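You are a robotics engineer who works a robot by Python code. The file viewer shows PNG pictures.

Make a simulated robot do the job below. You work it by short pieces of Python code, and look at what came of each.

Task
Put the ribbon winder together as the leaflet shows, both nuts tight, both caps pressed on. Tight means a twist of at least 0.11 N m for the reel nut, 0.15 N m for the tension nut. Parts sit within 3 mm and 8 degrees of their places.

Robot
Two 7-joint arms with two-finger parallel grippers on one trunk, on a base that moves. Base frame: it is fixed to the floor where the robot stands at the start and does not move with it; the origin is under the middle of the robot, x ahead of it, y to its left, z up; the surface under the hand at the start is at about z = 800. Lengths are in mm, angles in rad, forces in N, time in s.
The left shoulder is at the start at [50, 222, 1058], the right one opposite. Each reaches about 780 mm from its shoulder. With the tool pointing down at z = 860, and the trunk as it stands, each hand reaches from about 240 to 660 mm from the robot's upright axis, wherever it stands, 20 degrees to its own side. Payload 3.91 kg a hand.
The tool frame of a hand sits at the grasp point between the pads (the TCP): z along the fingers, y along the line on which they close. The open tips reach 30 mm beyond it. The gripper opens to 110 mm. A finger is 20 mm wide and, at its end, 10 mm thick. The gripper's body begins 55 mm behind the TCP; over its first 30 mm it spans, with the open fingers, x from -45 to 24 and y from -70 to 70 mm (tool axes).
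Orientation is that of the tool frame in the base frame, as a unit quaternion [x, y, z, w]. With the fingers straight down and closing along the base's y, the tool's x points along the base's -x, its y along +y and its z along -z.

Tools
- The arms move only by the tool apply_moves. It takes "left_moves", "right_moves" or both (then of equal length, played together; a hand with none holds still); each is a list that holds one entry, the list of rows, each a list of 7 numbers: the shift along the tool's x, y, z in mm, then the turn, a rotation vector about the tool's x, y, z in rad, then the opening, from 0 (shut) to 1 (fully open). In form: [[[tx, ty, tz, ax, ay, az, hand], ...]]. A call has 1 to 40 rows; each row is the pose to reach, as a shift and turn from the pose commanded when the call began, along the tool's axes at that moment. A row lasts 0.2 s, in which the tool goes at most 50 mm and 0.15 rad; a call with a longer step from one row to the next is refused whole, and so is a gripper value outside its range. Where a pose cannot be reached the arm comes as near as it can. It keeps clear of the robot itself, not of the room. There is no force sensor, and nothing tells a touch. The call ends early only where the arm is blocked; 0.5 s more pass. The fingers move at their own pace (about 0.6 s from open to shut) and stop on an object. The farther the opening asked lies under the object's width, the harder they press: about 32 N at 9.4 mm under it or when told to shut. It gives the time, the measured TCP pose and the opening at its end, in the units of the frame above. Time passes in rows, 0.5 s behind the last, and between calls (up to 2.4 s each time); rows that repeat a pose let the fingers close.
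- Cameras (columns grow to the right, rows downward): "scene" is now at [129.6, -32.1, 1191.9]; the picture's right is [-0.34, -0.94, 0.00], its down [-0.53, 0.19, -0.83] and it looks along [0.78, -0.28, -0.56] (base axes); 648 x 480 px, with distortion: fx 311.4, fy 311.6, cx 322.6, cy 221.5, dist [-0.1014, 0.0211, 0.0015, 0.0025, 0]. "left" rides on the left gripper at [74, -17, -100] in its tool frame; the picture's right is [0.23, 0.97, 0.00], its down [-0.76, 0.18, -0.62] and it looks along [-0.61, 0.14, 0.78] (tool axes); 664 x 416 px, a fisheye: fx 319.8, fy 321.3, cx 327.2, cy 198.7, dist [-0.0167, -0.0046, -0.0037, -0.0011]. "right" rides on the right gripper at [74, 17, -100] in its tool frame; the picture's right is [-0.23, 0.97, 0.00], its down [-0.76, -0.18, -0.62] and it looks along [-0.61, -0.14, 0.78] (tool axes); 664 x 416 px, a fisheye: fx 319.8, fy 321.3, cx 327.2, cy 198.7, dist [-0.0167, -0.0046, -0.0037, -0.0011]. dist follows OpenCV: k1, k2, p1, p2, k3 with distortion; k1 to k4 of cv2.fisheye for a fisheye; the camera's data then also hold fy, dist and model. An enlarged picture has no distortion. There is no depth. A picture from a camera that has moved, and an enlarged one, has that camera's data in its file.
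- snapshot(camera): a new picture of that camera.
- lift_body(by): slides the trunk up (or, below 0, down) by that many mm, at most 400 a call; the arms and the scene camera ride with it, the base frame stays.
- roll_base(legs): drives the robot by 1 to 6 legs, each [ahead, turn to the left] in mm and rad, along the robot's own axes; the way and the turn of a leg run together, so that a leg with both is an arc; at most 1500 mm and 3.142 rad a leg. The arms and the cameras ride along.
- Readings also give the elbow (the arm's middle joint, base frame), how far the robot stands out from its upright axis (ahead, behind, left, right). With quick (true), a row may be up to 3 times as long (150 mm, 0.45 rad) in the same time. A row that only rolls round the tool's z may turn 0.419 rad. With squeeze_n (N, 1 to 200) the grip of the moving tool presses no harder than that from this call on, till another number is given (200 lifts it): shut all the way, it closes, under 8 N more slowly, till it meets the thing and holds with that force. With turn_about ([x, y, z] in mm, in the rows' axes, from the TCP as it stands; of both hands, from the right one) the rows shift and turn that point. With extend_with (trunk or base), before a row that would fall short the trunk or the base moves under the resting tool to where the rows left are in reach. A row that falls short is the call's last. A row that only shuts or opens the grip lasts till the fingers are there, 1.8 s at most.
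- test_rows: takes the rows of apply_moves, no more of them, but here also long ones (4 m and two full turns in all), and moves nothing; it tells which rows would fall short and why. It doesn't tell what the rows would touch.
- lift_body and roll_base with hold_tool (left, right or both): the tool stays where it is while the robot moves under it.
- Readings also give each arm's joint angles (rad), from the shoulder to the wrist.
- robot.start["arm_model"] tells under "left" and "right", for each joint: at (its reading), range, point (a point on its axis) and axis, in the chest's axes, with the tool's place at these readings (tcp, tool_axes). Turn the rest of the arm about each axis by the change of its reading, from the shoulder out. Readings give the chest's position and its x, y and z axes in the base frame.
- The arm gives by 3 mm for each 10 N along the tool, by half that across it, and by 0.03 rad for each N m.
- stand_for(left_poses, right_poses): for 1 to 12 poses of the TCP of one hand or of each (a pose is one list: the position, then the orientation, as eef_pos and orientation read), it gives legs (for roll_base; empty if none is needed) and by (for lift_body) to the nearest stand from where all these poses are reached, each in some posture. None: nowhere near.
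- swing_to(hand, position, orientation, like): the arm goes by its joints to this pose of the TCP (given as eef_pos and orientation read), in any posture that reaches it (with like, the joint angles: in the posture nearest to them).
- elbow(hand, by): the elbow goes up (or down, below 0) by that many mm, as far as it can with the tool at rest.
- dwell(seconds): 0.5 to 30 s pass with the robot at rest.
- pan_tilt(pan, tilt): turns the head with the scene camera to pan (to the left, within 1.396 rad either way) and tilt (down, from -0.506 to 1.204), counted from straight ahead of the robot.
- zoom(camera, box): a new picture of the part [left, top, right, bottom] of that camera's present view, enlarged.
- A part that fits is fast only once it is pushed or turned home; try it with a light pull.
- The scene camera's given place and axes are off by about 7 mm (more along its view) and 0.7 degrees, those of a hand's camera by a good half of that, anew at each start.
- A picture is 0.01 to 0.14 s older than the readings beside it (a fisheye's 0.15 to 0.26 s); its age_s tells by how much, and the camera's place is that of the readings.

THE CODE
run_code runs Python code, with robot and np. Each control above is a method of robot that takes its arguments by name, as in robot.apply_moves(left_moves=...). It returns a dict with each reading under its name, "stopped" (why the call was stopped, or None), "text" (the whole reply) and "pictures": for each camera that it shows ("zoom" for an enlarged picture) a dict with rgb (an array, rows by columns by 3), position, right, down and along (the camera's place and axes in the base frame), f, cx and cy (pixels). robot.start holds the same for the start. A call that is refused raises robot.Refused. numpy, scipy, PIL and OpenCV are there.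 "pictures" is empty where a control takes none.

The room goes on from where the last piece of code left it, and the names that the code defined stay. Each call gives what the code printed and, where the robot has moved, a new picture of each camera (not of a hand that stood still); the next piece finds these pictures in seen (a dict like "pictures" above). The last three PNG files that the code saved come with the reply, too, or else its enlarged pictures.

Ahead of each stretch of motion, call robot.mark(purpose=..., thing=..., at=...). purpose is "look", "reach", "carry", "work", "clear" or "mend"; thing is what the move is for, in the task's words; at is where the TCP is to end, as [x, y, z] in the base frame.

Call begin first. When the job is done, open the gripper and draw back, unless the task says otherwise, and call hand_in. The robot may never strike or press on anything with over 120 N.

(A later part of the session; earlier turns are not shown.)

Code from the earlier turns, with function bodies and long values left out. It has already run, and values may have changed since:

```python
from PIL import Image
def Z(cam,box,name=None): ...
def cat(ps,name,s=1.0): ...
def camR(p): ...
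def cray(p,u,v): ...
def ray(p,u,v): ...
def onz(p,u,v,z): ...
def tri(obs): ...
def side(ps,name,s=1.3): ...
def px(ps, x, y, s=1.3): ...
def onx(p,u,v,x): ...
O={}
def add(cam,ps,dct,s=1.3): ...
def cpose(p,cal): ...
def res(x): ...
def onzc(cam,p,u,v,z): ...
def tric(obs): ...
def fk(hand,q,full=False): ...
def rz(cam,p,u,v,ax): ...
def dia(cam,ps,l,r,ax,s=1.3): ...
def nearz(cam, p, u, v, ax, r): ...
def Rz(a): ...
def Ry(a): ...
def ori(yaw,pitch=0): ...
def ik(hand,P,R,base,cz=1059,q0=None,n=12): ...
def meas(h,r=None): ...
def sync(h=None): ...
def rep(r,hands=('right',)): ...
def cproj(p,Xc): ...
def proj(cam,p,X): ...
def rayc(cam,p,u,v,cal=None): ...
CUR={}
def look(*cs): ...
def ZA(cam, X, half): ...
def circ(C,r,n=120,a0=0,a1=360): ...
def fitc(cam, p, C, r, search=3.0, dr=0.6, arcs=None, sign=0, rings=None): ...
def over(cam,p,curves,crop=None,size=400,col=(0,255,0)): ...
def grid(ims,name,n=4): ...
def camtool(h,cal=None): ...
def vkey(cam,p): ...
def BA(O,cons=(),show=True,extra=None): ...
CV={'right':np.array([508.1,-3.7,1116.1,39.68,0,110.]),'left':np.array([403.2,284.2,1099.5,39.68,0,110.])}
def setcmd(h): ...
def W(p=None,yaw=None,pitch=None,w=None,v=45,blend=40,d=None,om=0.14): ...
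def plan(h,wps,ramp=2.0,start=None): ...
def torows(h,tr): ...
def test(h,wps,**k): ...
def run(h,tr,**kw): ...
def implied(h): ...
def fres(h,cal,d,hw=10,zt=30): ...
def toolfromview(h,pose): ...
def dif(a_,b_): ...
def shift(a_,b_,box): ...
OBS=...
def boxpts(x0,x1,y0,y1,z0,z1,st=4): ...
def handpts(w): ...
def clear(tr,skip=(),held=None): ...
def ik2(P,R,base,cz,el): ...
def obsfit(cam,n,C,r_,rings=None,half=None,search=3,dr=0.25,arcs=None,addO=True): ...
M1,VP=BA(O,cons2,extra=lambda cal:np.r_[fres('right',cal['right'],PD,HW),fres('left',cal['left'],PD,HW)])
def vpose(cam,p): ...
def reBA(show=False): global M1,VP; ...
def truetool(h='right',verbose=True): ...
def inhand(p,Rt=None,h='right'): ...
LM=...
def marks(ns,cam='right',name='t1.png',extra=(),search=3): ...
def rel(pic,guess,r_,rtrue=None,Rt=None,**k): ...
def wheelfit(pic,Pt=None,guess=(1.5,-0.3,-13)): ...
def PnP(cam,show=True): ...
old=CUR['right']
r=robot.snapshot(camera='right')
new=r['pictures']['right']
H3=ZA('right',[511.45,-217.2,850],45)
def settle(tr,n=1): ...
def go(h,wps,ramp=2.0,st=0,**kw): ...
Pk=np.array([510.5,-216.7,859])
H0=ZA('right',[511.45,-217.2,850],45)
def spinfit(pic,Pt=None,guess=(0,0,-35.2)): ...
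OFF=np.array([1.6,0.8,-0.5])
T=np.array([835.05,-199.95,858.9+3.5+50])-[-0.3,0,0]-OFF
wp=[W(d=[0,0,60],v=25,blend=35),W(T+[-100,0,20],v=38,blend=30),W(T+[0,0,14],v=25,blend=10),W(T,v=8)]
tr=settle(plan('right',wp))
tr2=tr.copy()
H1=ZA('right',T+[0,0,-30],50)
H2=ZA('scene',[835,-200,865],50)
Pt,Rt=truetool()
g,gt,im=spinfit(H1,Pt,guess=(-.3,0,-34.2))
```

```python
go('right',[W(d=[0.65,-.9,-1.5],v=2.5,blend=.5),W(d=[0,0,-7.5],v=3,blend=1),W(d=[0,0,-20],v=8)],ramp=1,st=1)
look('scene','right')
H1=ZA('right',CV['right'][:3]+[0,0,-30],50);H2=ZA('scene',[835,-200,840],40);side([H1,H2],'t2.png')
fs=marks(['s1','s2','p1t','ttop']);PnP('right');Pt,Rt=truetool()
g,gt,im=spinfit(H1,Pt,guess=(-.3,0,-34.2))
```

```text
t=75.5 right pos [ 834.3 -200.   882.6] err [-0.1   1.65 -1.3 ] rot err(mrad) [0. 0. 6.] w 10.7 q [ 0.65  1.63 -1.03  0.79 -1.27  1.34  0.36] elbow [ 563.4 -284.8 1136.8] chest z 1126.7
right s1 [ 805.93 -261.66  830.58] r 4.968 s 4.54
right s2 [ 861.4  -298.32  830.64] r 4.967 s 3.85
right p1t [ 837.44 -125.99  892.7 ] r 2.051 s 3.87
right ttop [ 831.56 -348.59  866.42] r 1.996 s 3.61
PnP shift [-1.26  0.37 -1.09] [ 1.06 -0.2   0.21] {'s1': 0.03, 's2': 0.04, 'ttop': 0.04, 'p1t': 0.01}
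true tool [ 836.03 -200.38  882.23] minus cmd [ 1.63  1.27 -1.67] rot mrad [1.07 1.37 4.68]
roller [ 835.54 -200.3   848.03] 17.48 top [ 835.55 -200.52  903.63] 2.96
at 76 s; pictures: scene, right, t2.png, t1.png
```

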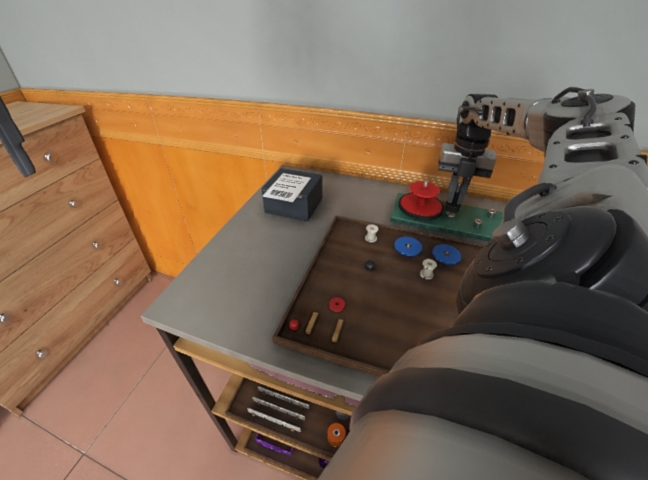

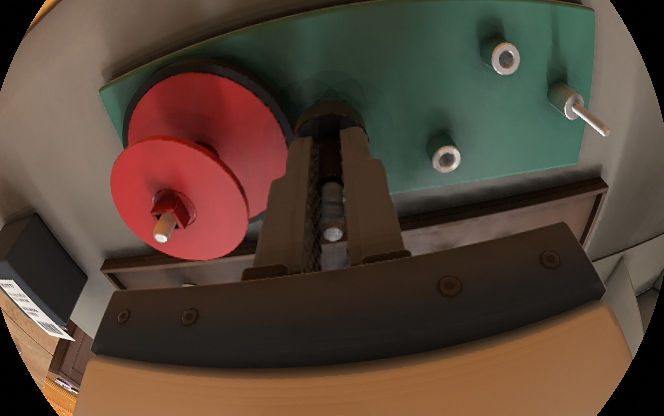

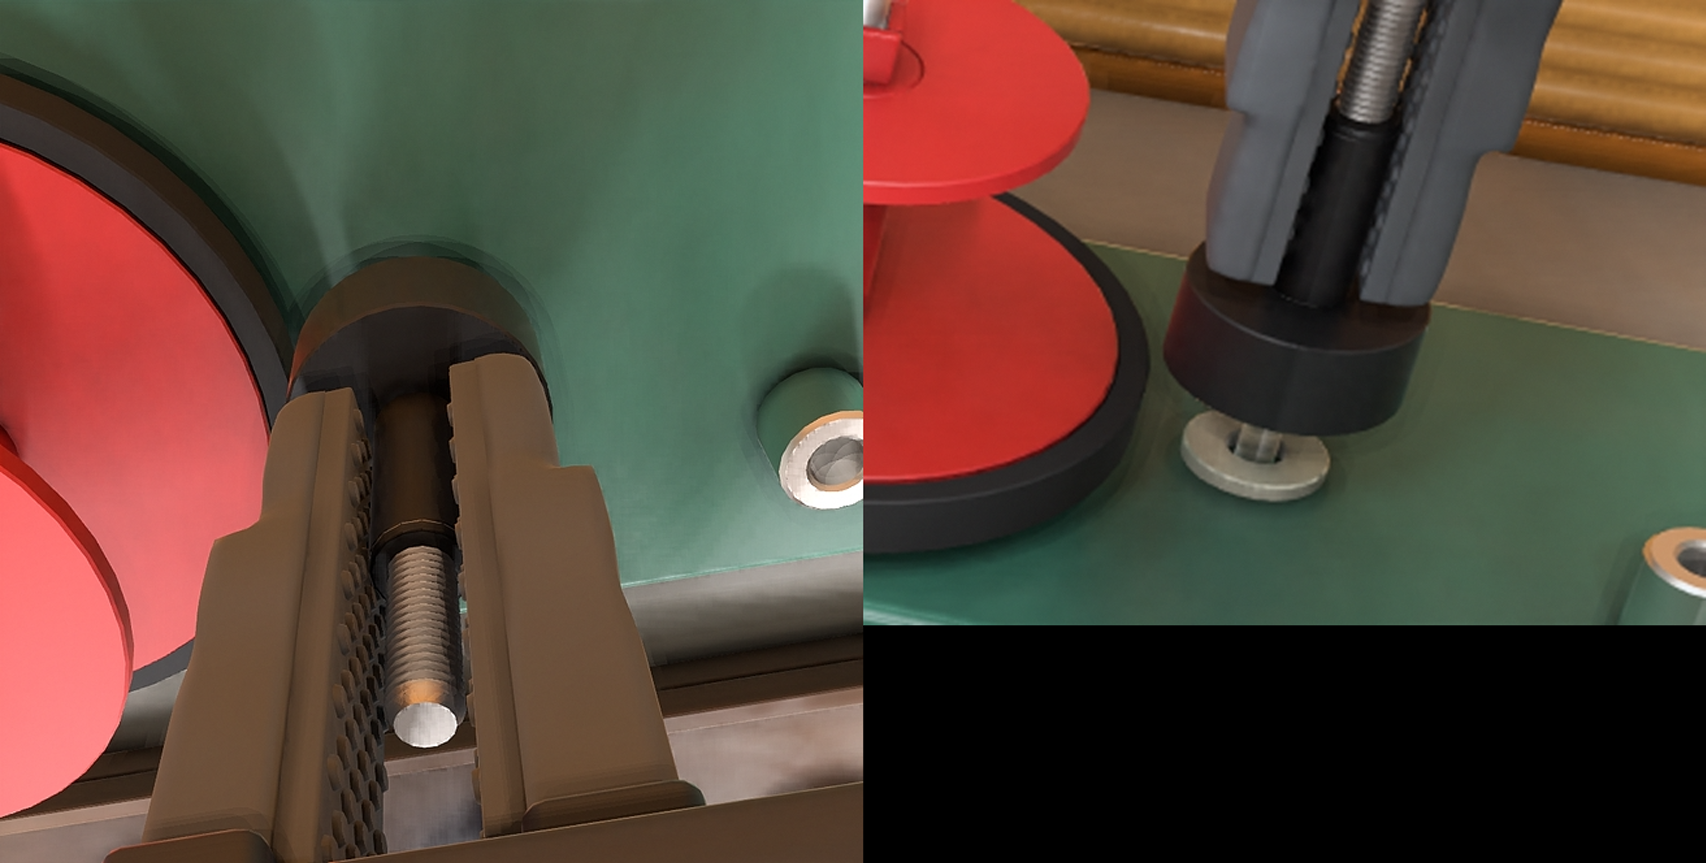

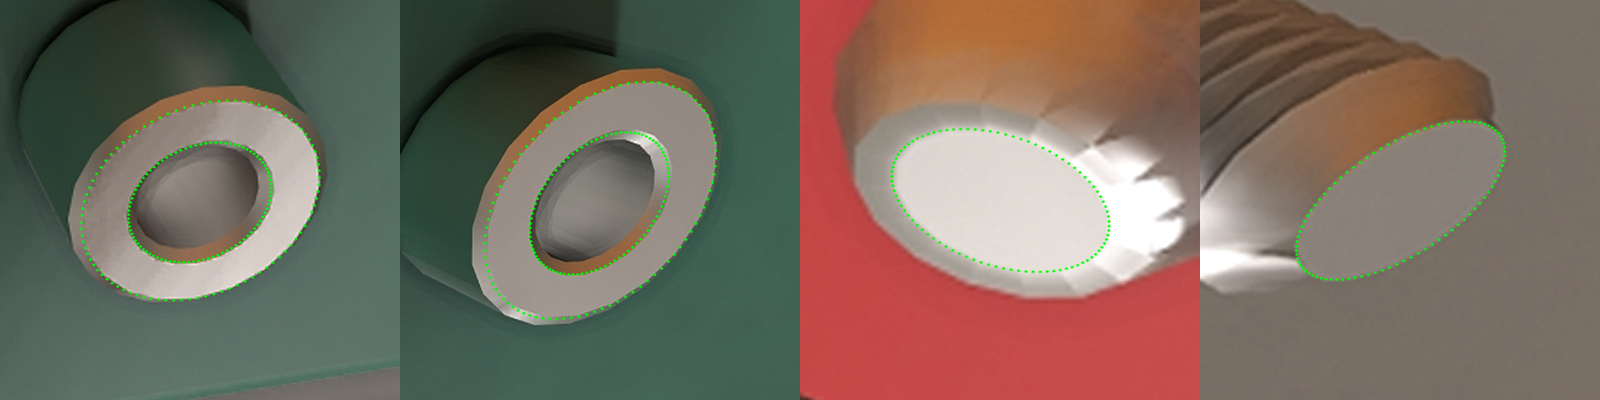

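```python
go('right',[W(d=[-0.4,0,-14.4],v=4)],ramp=1)
robot.mark(purpose='clear',thing='black reel spindle',at=[835,-200,935])
go('right',[W(w=26)],ramp=0)
look('scene','right');H1=ZA('right',CV['right'][:3]+[0,0,-30],50);H2=ZA('scene',[835,-190,845],55);side([H1,H2],'t2.png')
fs=marks(['s1','s2','p1t','ttop']);PnP('right');Pt,Rt=truetool();g,gt,im=spinfit(H1,Pt,guess=(-.3,0,-34.2))
OBS.update(spindle=(835,-200,18,834),spindleT=(835,-200,6,890));del OBS['p2']
OFF=np.array([1.0,0.5,-1.0])
T=np.array([680.2,-192.4,872])-OFF
robot.mark(purpose='reach',thing='first blue flange',at=(T-[0,0,29]).tolist())
wp=[W(d=[0,0,72],v=35,blend=18),W([700,-194,925],w=70,blend=30),W(T,v=25)]
tr=settle(plan('right',wp));clear(tr);run('right',tr)
look('scene','right')
fb=obsfit('right','b2',[680.2,-192.4,818.5],29.9,arcs=[(75,285)],search=3,dr=.6,half=40);fb2=obsfit('scene','b2',[680.2,-192.4,818.5],29.9,arcs=[(100,260),],search=4,dr=.6,half=40)
fs=marks(['rollR','rollL'],extra=[fb['im'],fb2['im']])
H1=ZA('right',[680.2,-192.4,818.5],45);H2=ZA('scene',[680.2,-192.4,830],55);side([H1,H2],'t3.png')
```

```text
t=76.8 right pos [ 835.1 -201.1  868.2] err [ 1.1   0.55 -1.3 ] rot err(mrad) [0. 0. 6.] w 10.7 q [ 0.64  1.61 -1.05  0.77 -1.25  1.31  0.35] elbow [ 564.5 -279.7 1128.8] chest z 1126.7
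t=77.5 right pos [ 835.2 -201.2  868.2] err [ 1.2   0.45 -1.3 ] rot err(mrad) [0. 0. 6.] w 25.7 q [ 0.64  1.61 -1.05  0.77 -1.25  1.31  0.35] elbow [ 564.5 -279.7 1128.8] chest z 1126.8
right s1 [ 805.4  -262.4   830.58] r 4.941 s 5.05
right s2 [ 860.63 -299.    830.64] r 4.958 s 3.98
right p1t [ 837.   -127.35  892.7 ] r 2.05 s 3.6
right ttop [ 832.09 -345.18  866.42] r 2.077 s 3.2
PnP shift [-0.78  3.98 -0.15] [-12.27  -2.35   8.3 ] {'s1': 0.28, 's2': 0.29, 'ttop': 1.09, 'p1t': 0.08}
true tool [ 835.84 -199.31  867.9 ] minus cmd [ 1.84  2.34 -1.6 ] rot mrad [-12.55  -1.16  12.56]
roller [ 835.37 -199.75  833.7 ] 17.5 top [ 835.3  -199.17  889.3 ] 2.96
clearance [('spindleT', 5.4), ('wheelU', 11.2), ('spindle', 14.0), ('wheel', 18.0), ('blue1', 21.5)]
t=79.8 right pos [ 679.4 -192.8  872.5] err [ 0.2  0.1 -0.5] rot err(mrad) [ 0. -2.  6.] w 70.3 q [ 0.73  2.07 -1.4   1.76 -1.26  0.95  0.84] elbow [ 508.2 -358.  1224.8] chest z 1129.8
right b2 [ 682.58 -192.37  818.5 ] r 29.3 s 4.13
scene b2 [ 679.87 -192.65  818.5 ] r 29.3 s 5.33
right rollR [ 620.17 -156.79  836.39] r 4.395 s 7.09
right rollL [693.69 -29.03 836.27] r 4.415 s 7.53
at 80 s; pictures: scene, right, t2.png, t1.png, t3.png
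```

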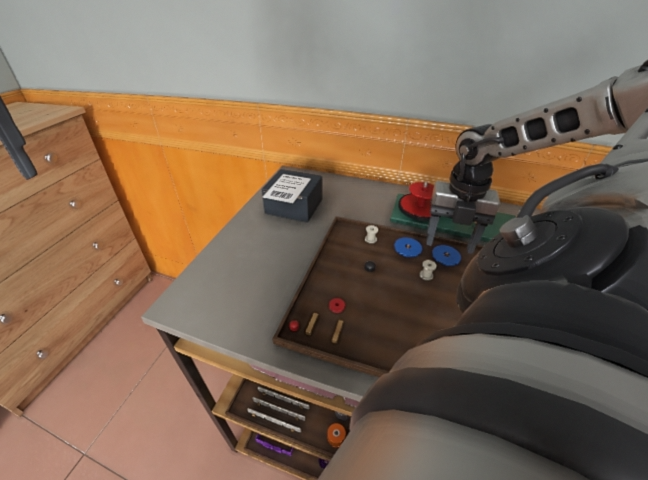

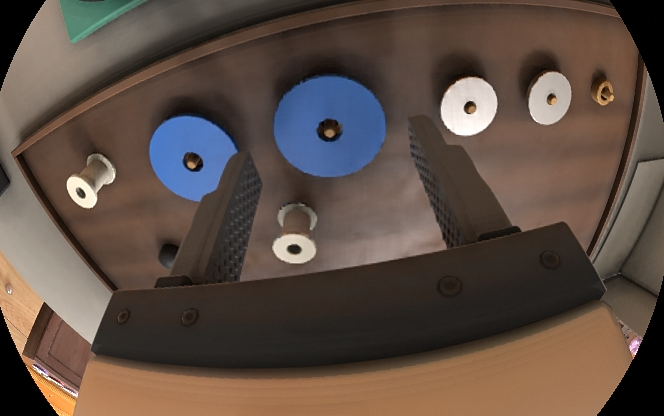

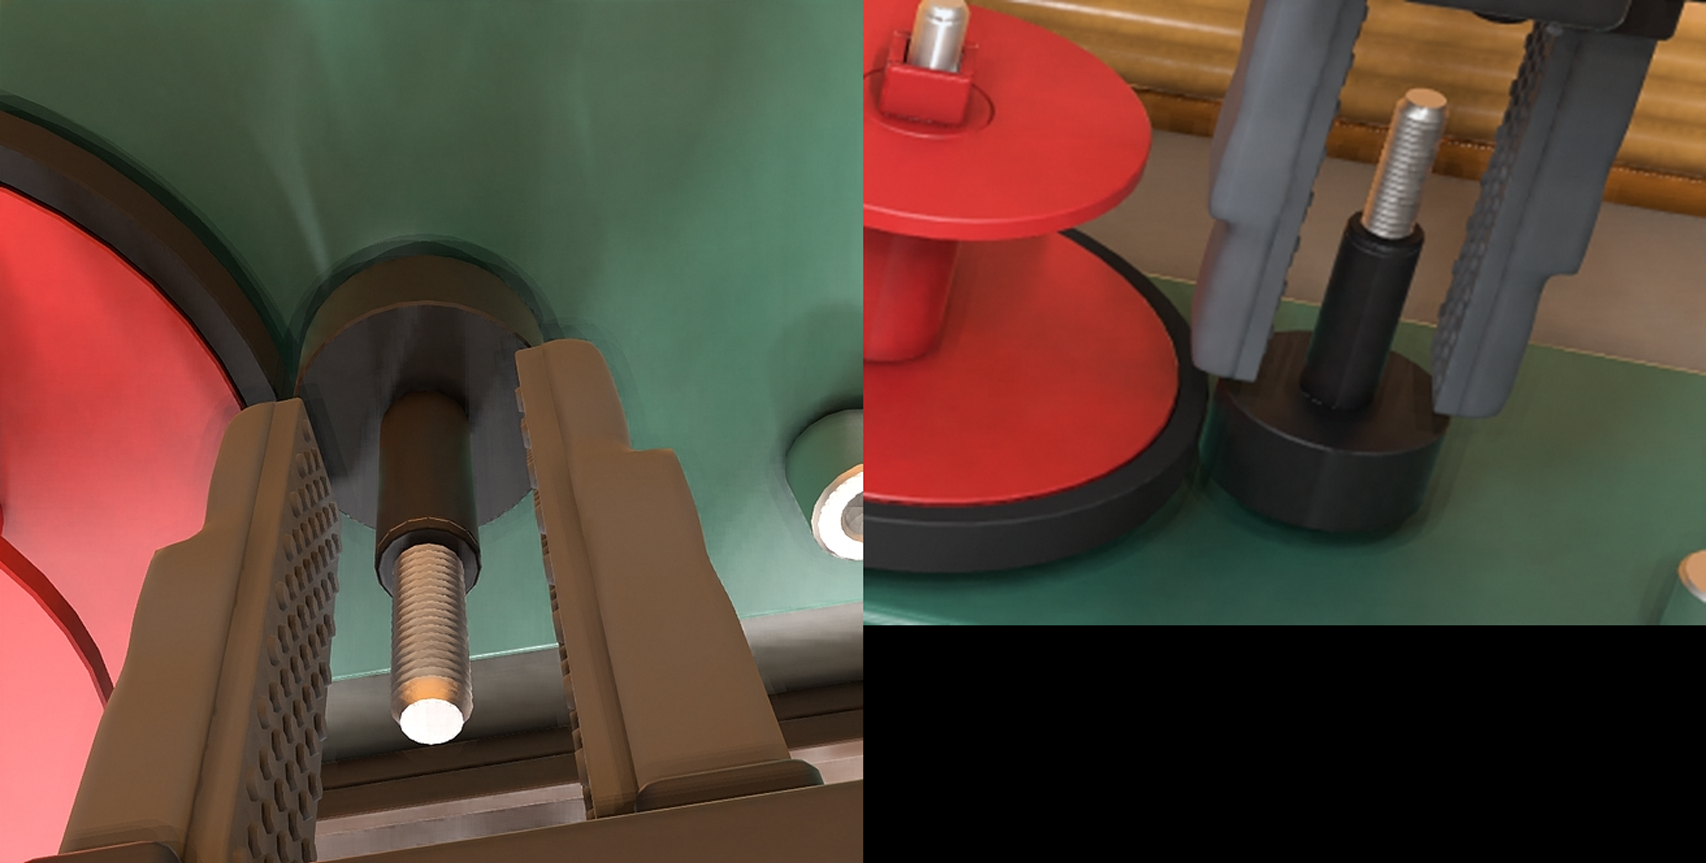

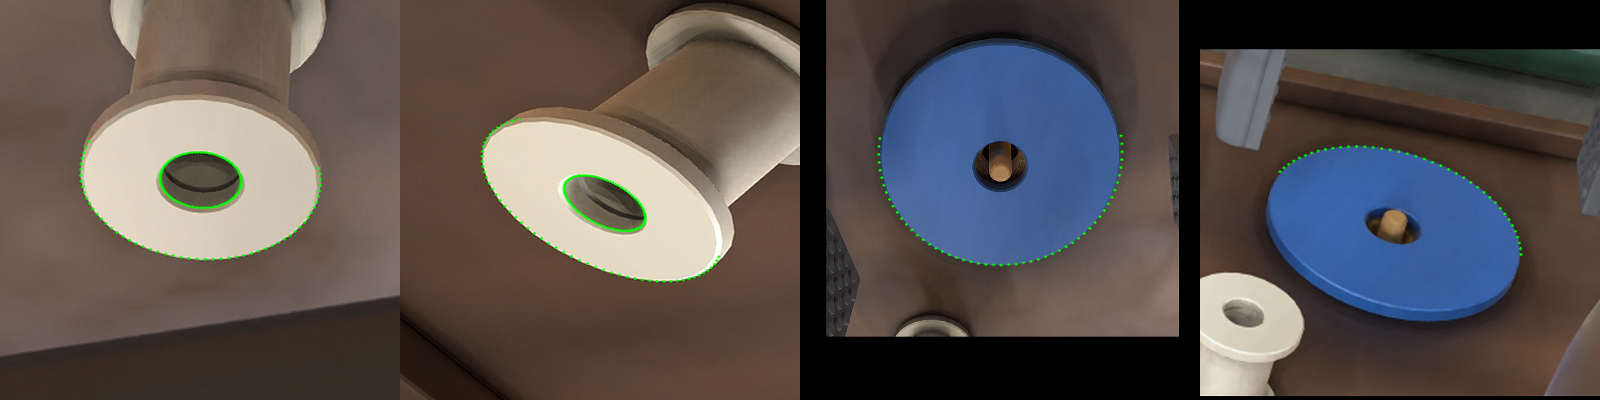

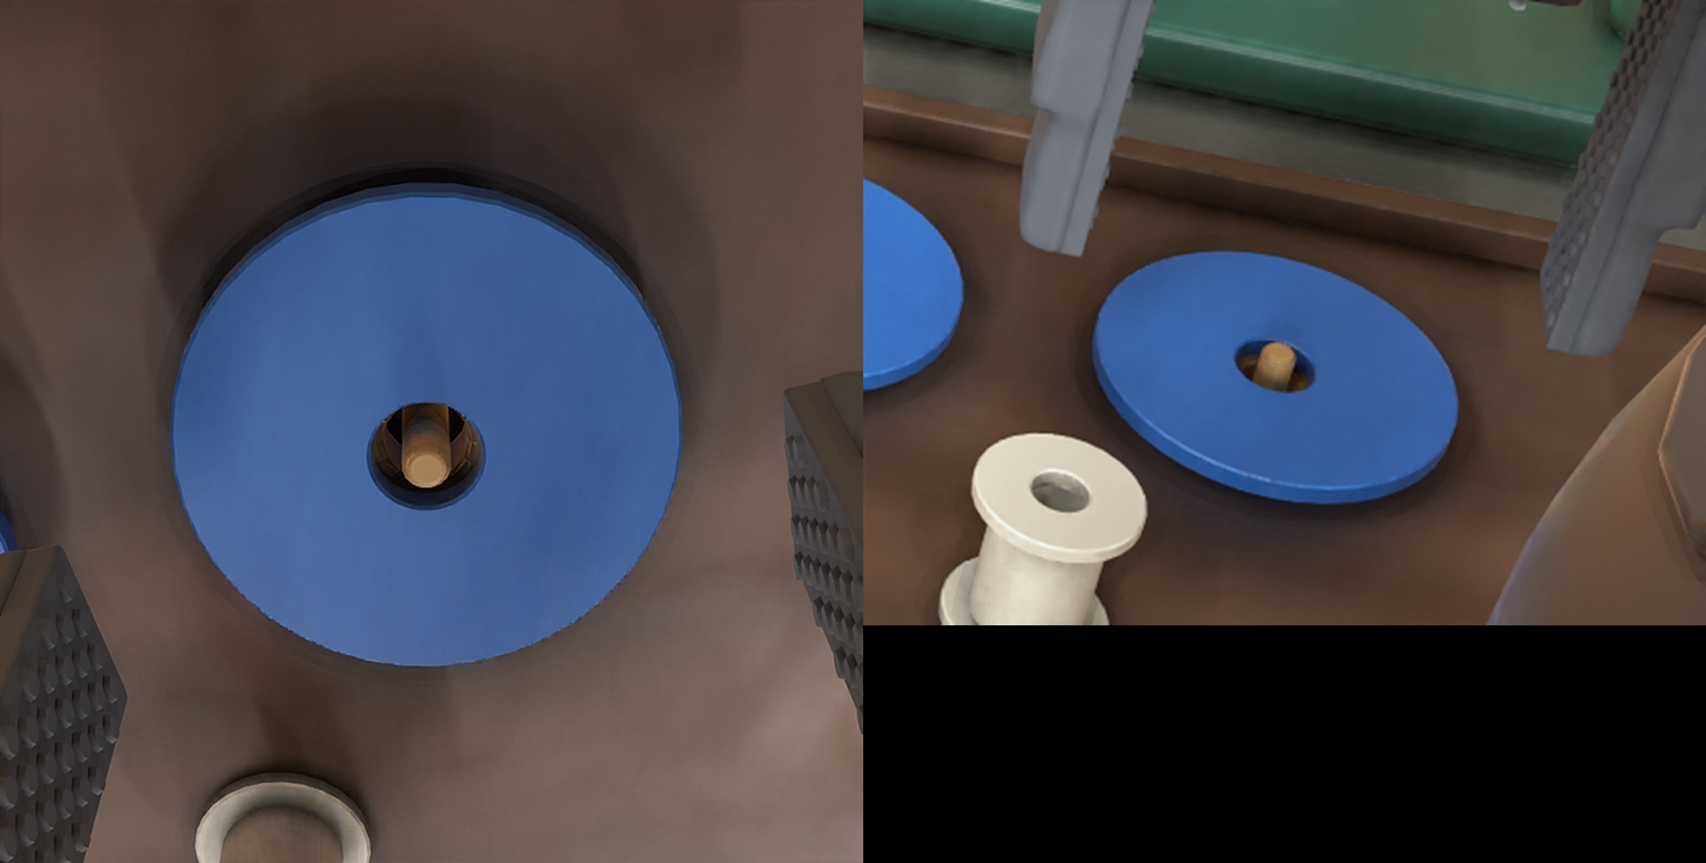

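```python
O['ttop'].pop();del O['b2']
add('right',[H1,H2],dict(blue2=(427,469)));add('scene',[H1,H2],dict(blue2=(1277,351)))
f2=[obsfit('scene',n,M1[n],*LM[n]) for n in ('rollL','rollR','felt')]
PnP('right');PnP('scene');Pt,Rt=truetool()
fb=fitc('right',H1,[680.2,-192.4,818.5],28.7,arcs=[(75,285)],search=2,dr=1);fb2=fitc('scene',H2,[680.2,-192.4,818.5],28.7,arcs=[(80,280)],search=2,dr=1)
print(fb['C'],fb['r'],fb2['C'],fb2['r']);X,e_=tric([('right',H1,*fb['uv']),('scene',H2,*fb2['uv'])]);print(X,e_)
fb=fitc('right',H1,X,28.7,arcs=[(75,285)],search=1,dr=1);fh=fitc('right',H1,X,6.6,search=1,dr=.5);print(fb['r'],fh['C'],fh['r'])
print('bottom',nearz('scene',*px([H1,H2],1290,500),X,28.7))
grid([over('right',H1,fb['draw']+fh['draw'],size=600),over('scene',H2,fb2['draw'],size=600)],'t1.png')
```

```text
scene rollL [692.6  -30.67 836.27] r 4.393 s 6.76
scene rollR [ 618.78 -157.37  836.39] r 4.386 s 6.69
scene felt [491.99  -9.88 812.64] r 3.427 s 5.14
PnP shift [-1.45  0.12 -0.41] [-1.92  1.95  0.35] {'rollL': 0.08, 'rollR': 0.1, 'blue2': 0.1}
PnP shift [-0.07  0.15  0.06] [0.3  0.33 0.09] {'felt': 0.06, 'rollL': 0.17, 'rollR': 0.09, 'blue2': 0.51}
true tool [ 680.43 -192.62  870.83] minus cmd [ 1.23  0.28 -2.17] rot mrad [-2.81  1.28  6.4 ]
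[ 680.36 -192.46  818.5 ] 28.75780365083691 [ 679.97 -192.42  818.5 ] 28.897513217562608
[ 680.24 -192.45  818.27] [0.02 0.02]
28.776885866559358 [ 680.17 -192.39  818.27] 6.683928459000332
bottom 814.9
at 80 s; pictures: t1.png
```

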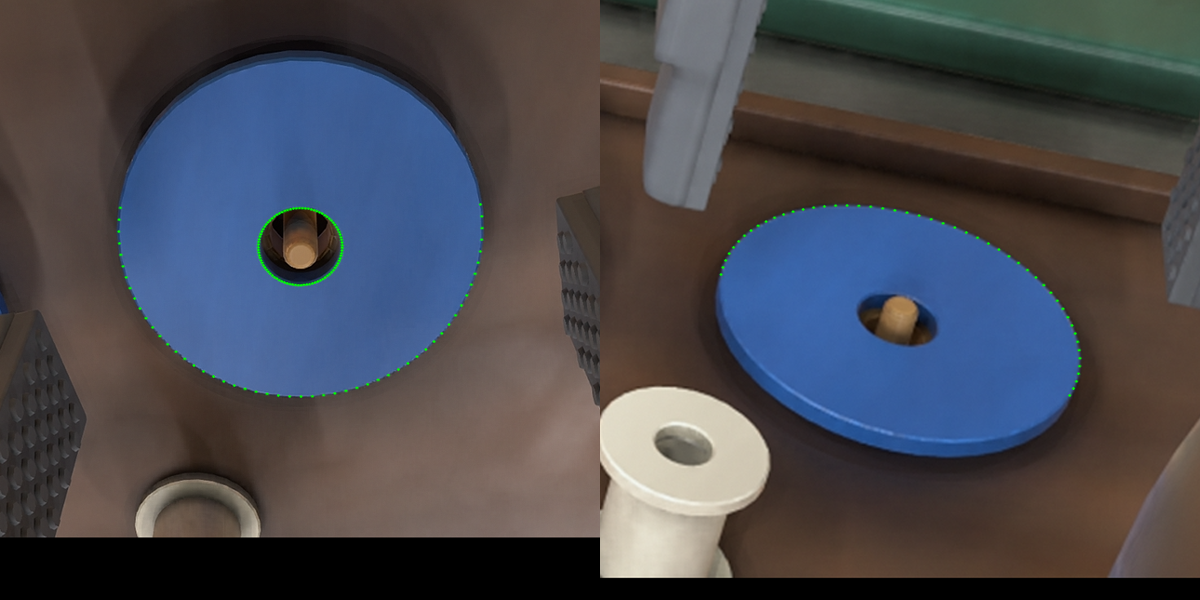

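```python
Pk=CV['right'][:3]+[-0.2,0.2,-29.5]
robot.mark(purpose='reach',thing='first blue flange',at=Pk.tolist())
go('right',[W(Pk,w=66,v=12)],ramp=1.5)
go('right',[W(w=0)],ramp=0,squeeze_n=22)
look('right');H0=ZA('right',[680.2,-192.4,818.5],40)
def flfit(pic,Pt=None,guess=(0,0,-23.2)):
    q=inhand(pic) if Pt is None else pic;b_=np.array(guess)+(0 if Pt is None else Pt)
    g=fitc('right',q,b_,28.77,search=2,dr=.6,arcs=[(115,245)],rings=[(6.68,0,[(-60,60)])]);o=vpose('right',q)[0];C=o+(g['C']-o)*28.77/g['r']
    print('flange',g['C'],round(g['r'],2),'scaled',C);return g,over('right',q,g['draw'],size=600)
g,im=flfit(H0)
del OBS['blue2'];OBS['peg2']=(680.2,-192.4,8,821)
hw=Rz(-90)@g['C'];OFF=np.array([1.4,1.3,-1.0])
T=np.array([835.3,-200.2,895.4+23.2])-[hw[0],hw[1],0]-OFF
robot.mark(purpose='carry',thing='first blue flange',at=[T[0],T[1],861])
wp=[W(d=[0,0,16],v=10,blend=4),W(d=[0,0,50],yaw=-200,v=30,blend=30),W(T+[-70,0,24],yaw=-260,v=38,blend=30),W(T+[0,0,14],yaw=-270,v=25,blend=10),W(T,v=8)]
tr=settle(plan('right',wp));tr2=tr.copy();tr2[:,5]=57.5
clear(tr2,skip=('peg2',),held=np.vstack([circ([0,0,26.6],r_,40) for r_ in (7,18,29)]));test('right',wp+[W(T-[0,0,60])]);run('right',tr)
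look('scene','right')
H1=ZA('right',[835.3,-200.2,892],36);H2=ZA('scene',[835,-200,880],45);side([H1,H2],'t2.png')
```

```text
t=80.9 right pos [ 679.8 -191.8  842.8] err [ 0.8  0.9 -0.7] rot err(mrad) [ 0. -2.  6.] w 66.4 q [ 0.72  2.02 -1.45  1.74 -1.28  0.89  0.85] elbow [ 516.7 -348.6 1209.6] chest z 1125.2
t=82.2 right pos [ 679.8 -191.9  842.7] err [ 0.8  0.8 -0.8] rot err(mrad) [ 0. -2.  6.] w 57.3 q [ 0.72  2.02 -1.45  1.74 -1.28  0.89  0.85] elbow [ 516.7 -348.6 1209.6] chest z 1125.2
flange [  0.12   0.05 -23.2 ] 28.67 scaled [ -0.12   0.1  -23.61]
clearance [('spindleT', 3.0), ('blue1', 10.9), ('disc1', 18.6), ('wheelU', 21.0), ('rollR', 27.8)]
19 rows
every row is in reach
t=86.2 right pos [ 834.9 -201.   919. ] err [ 1.05  0.38 -0.6 ] rot err(mrad) [ 4.24 -4.24  8.49] w 57.3 q [ 0.43  1.7  -0.79  0.83 -1.24  1.39  1.94] elbow [ 562.3 -287.7 1155.5] chest z 1126.8
at 86 s; pictures: scene, right, t2.png
```

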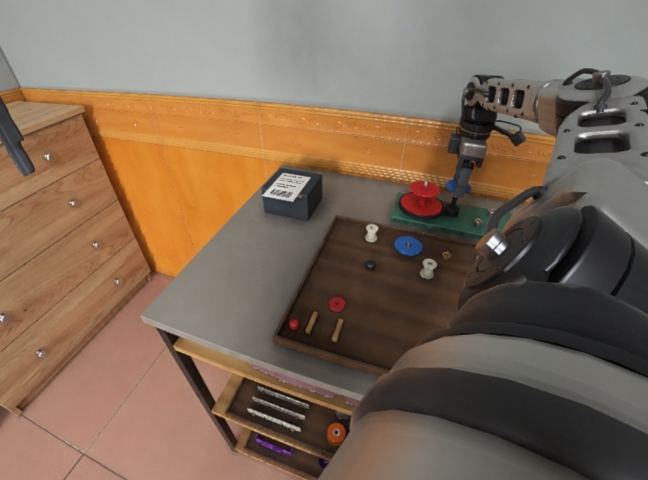

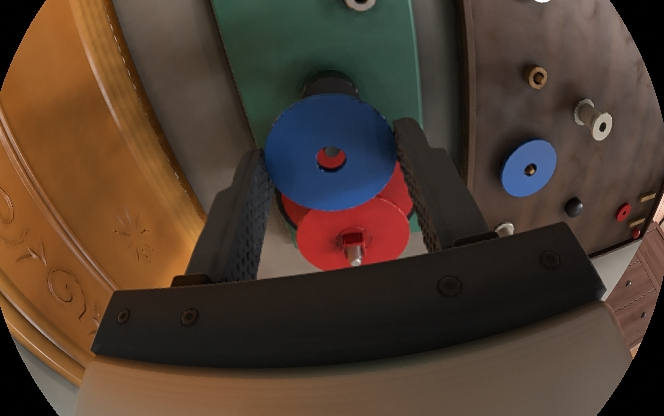

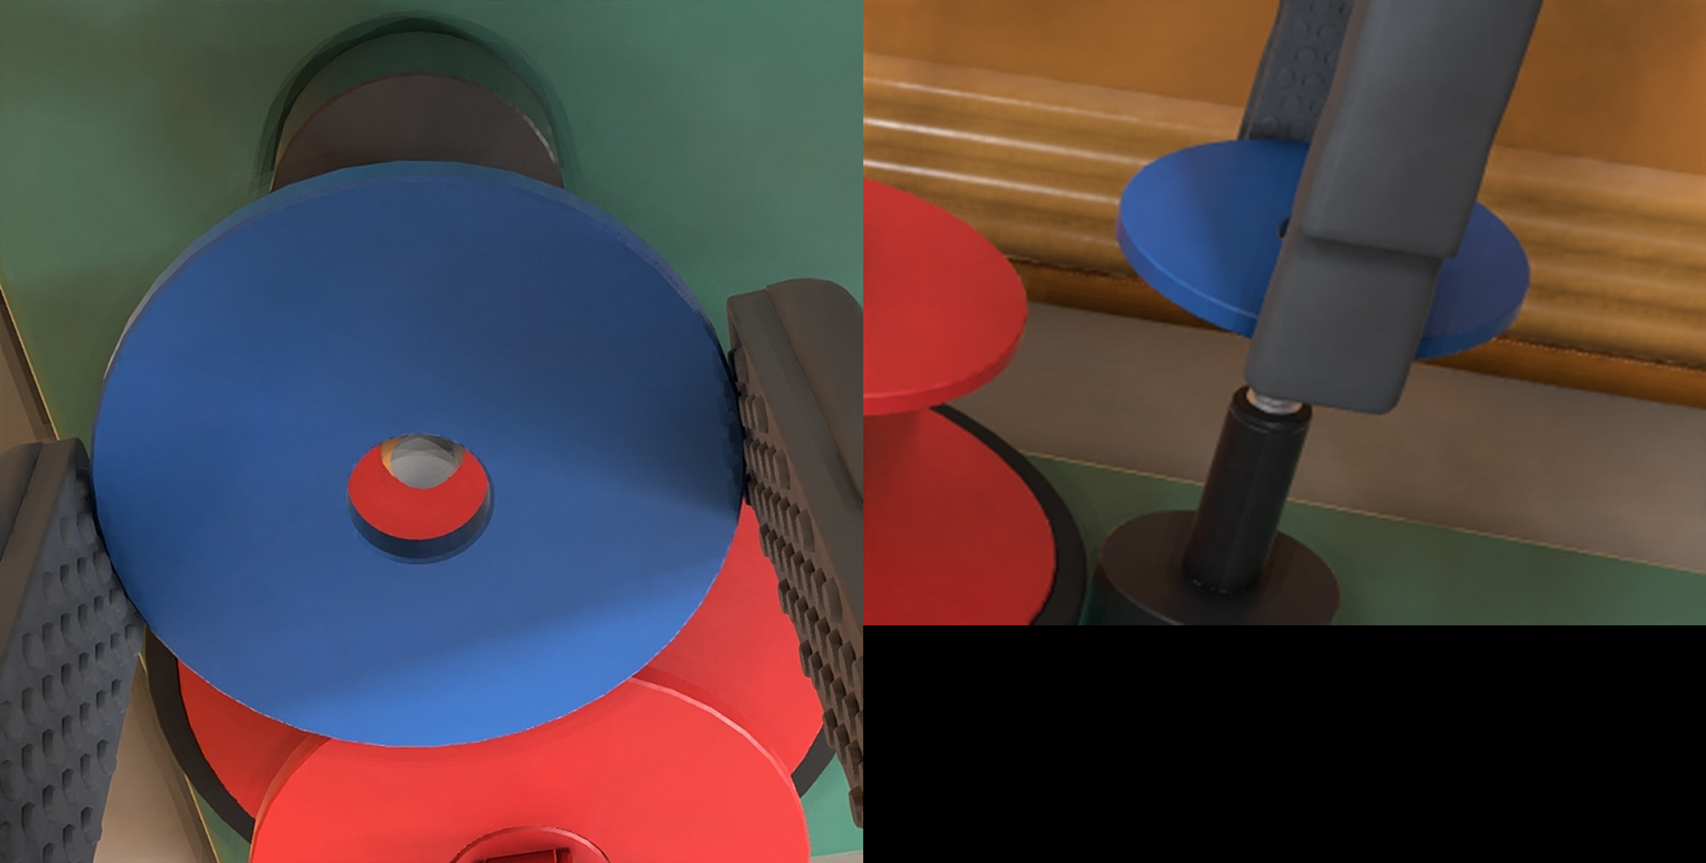

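```python
fs=marks(['s1','p1t','rollR','felt']);PnP('right');Pt,Rt=truetool()
g,im=flfit(H1,Pt,guess=(0,0,-23.5))
gt=fitc('right',H1,[835.3,-200.2,889.3],2.95,search=1.5,dr=.05,arcs=[(100,260)]);gr=fitc('right',H1,[835.3,-200.2,833.7],17.5,search=1.5,dr=.02,arcs=[(-70,70)]);print('thread',gt['C'],'roller',gr['C'])
Image.fromarray(over('right',H1,g['draw']+gt['draw']+gr['draw'],size=800)).save('t2.png')
```

```text
right s1 [ 806.17 -259.12  830.58] r 4.949 s 2.61
right p1t [ 837.28 -124.25  892.7 ] r 2.15 s 3.45
right rollR [ 620.23 -155.1   836.39] r 4.377 s 7.11
right felt [494.16  -7.57 812.64] r 3.421 s 5.21
PnP shift [ 0.44 -1.23 -0.12] [-2.83  5.18  2.26] {'felt': 0.39, 'rollR': 0.22, 's1': 0.21, 'p1t': 0.32}
true tool [ 836.52 -199.77  918.55] minus cmd [ 2.67  1.61 -1.05] rot mrad [ 3.83  1.9  10.32]
flange [ 836.55 -199.66  895.05] 28.77 scaled [ 836.55 -199.66  895.06]
thread [ 835.86 -200.32  889.3 ] roller [ 835.68 -200.28  833.7 ]
at 86 s; pictures: t1.png, t2.png
```

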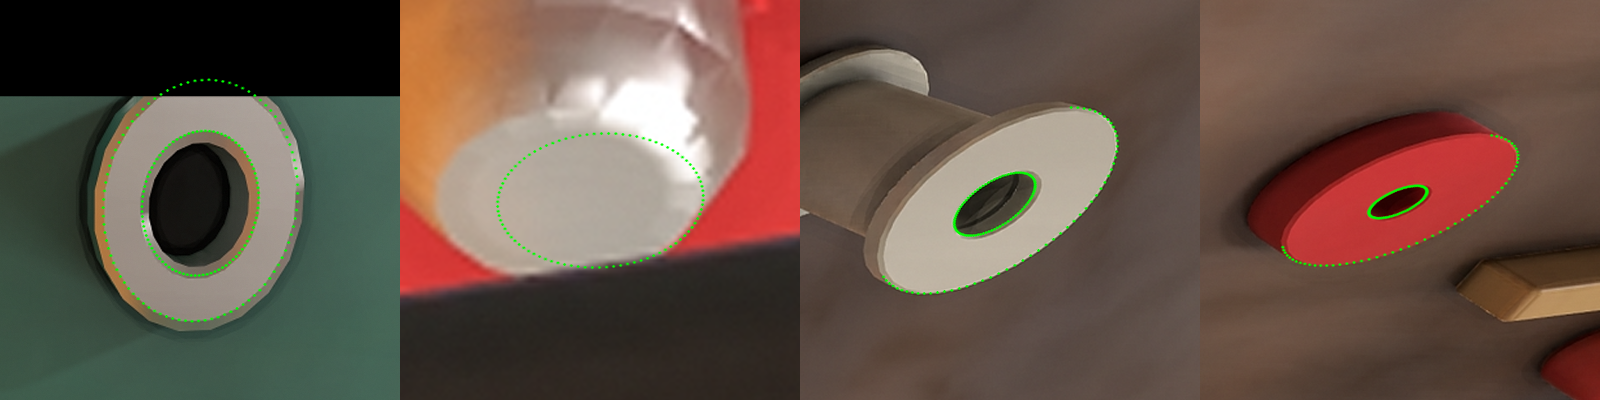

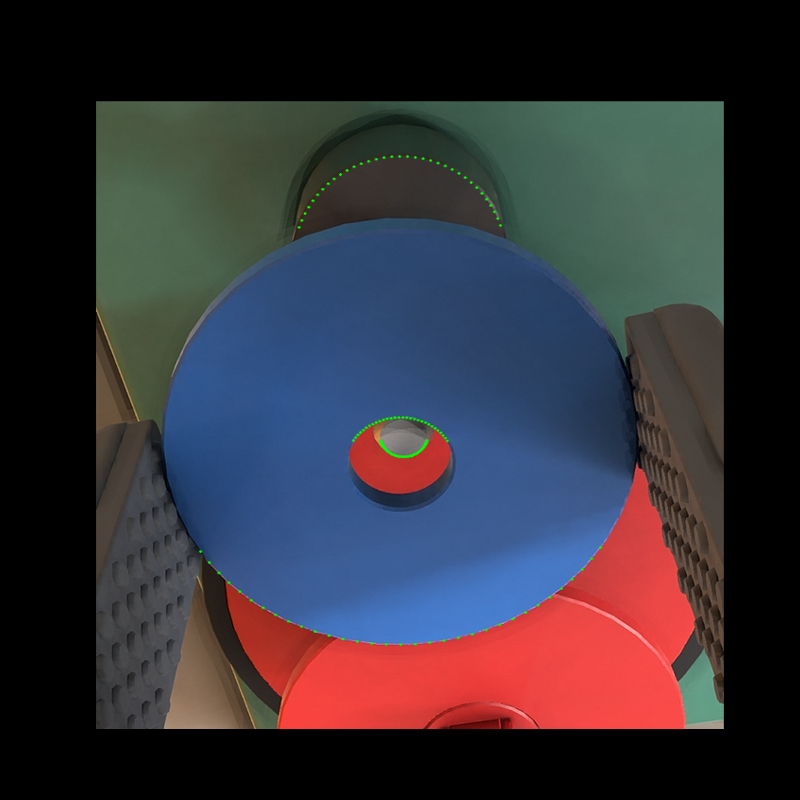

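```python
O['p1t'].pop();O['s1'].pop()
go('right',[W(d=[-.75,-.65,-6],v=6,blend=2),W(d=[0,0,-18],v=10)],ramp=1.2,st=1)
look('scene','right')
H1=ZA('right',[835.3,-200.2,872],36);H2=ZA('scene',[835,-200,860],45)
fs=marks(['rollR','felt']);PnP('right');Pt,Rt=truetool()
g,im=flfit(H1,Pt,guess=(0,0,-23.5))
gt=fitc('right',H1,[835.3,-200.2,889.3],2.95,search=2,dr=.2);gr=fitc('right',H1,[835.3,-200.2,833.7],17.5,search=1.5,dr=.02,arcs=[(-40,40)]);print('thread',gt['C'],gt['r'],'roller',gr['C'])
side([over('right',H1,g['draw']+gt['draw']+gr['draw'],size=664),H2],'t2.png')
```

```text
t=87.4 right pos [ 833.4 -200.4  895. ] err [ 0.3   1.63 -0.6 ] rot err(mrad) [ 4.24 -4.24  8.49] w 57.3 q [ 0.42  1.67 -0.85  0.82 -1.2   1.32  1.93] elbow [ 562.9 -285.2 1144.8] chest z 1126.8
right rollR [ 620.02 -155.39  836.39] r 4.38 s 6.82
right felt [494.38  -8.43 812.64] r 3.405 s 5.06
PnP shift [-0.61 -1.56  0.14] [0.3  1.09 1.82] {'felt': 0.11, 'rollR': 0.03}
true tool [ 835.17 -200.31  894.71] minus cmd [ 2.07  1.72 -0.89] rot mrad [ 6.62 -4.4  11.76]
flange [ 835.36 -200.08  871.21] 28.89 scaled [ 835.3  -200.39  871.72]
thread [ 835.61 -199.41  889.3 ] 3.0021026603298795 roller [ 835.3  -199.75  833.7 ]
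at 87 s; pictures: scene, right, t1.png, t2.png
```

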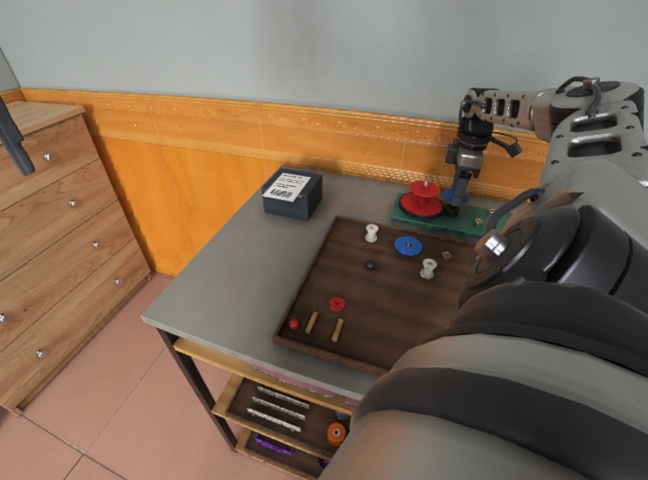

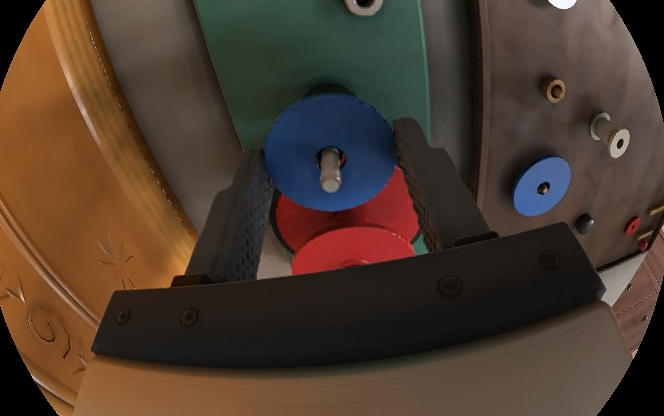

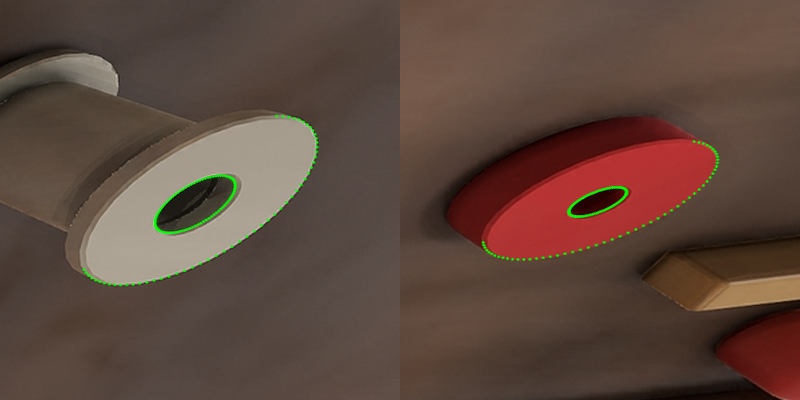

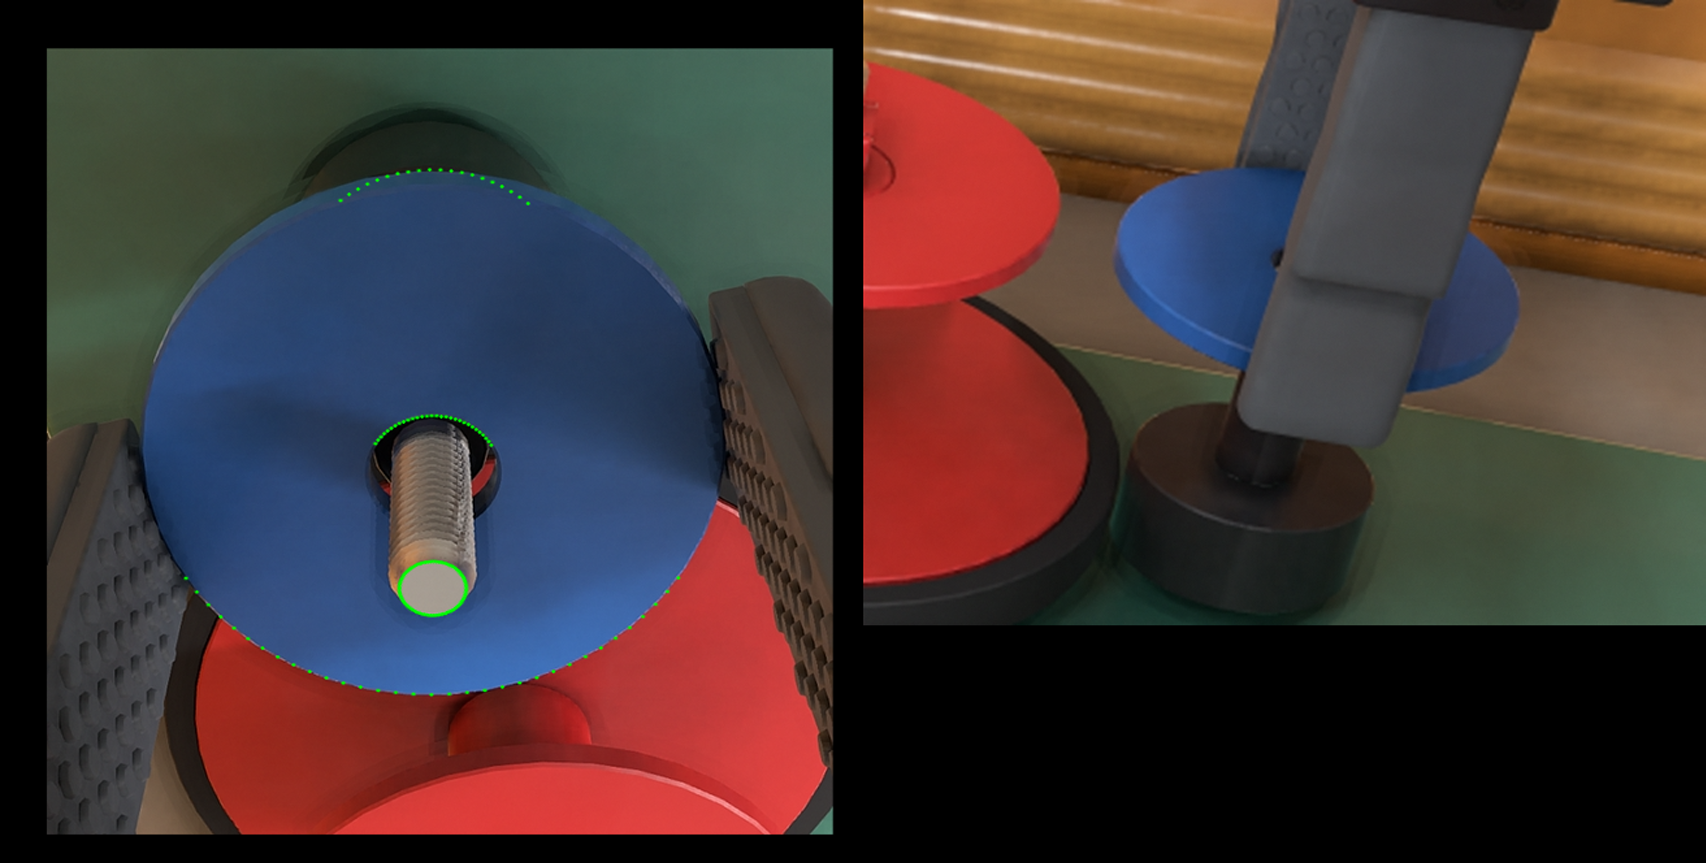

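```python
a1=onx(H2,*px([np.zeros(1) if 0 else H1,H2],1316,277)[1:],835.3);a2=onx(H2,*px([H1,H2],1252,470)[1:],835.3);print(a1,a2)
go('right',[W(d=[0.15,.25,-1.5],v=2.5,blend=.5),W(d=[0,0,-6],v=3,blend=1),W(d=[0,0,-26.3],v=8)],ramp=1.2,st=1)
look('scene','right')
H1=ZA('right',[835.3,-200.2,838],36);H2=ZA('scene',[835,-200,845],45)
g,im=flfit(H1,guess=(0,0,-23.5));side([H1,H2],'t2.png')
```

```text
[ 835.3  -198.87  869.9 ] [ 835.3  -198.31  834.26]
t=89.3 right pos [ 833.6 -200.5  859.6] err [ 0.35  1.28 -2.2 ] rot err(mrad) [ 4.24 -4.24  8.49] w 57.3 q [ 0.39  1.62 -0.88  0.79 -1.18  1.26  1.91] elbow [ 566.5 -275.3 1129.3] chest z 1126.8
flange [  0.11  -0.06 -23.5 ] 28.9 scaled [  0.04  -0.37 -22.98]
at 89 s; pictures: scene, right, t2.png
```

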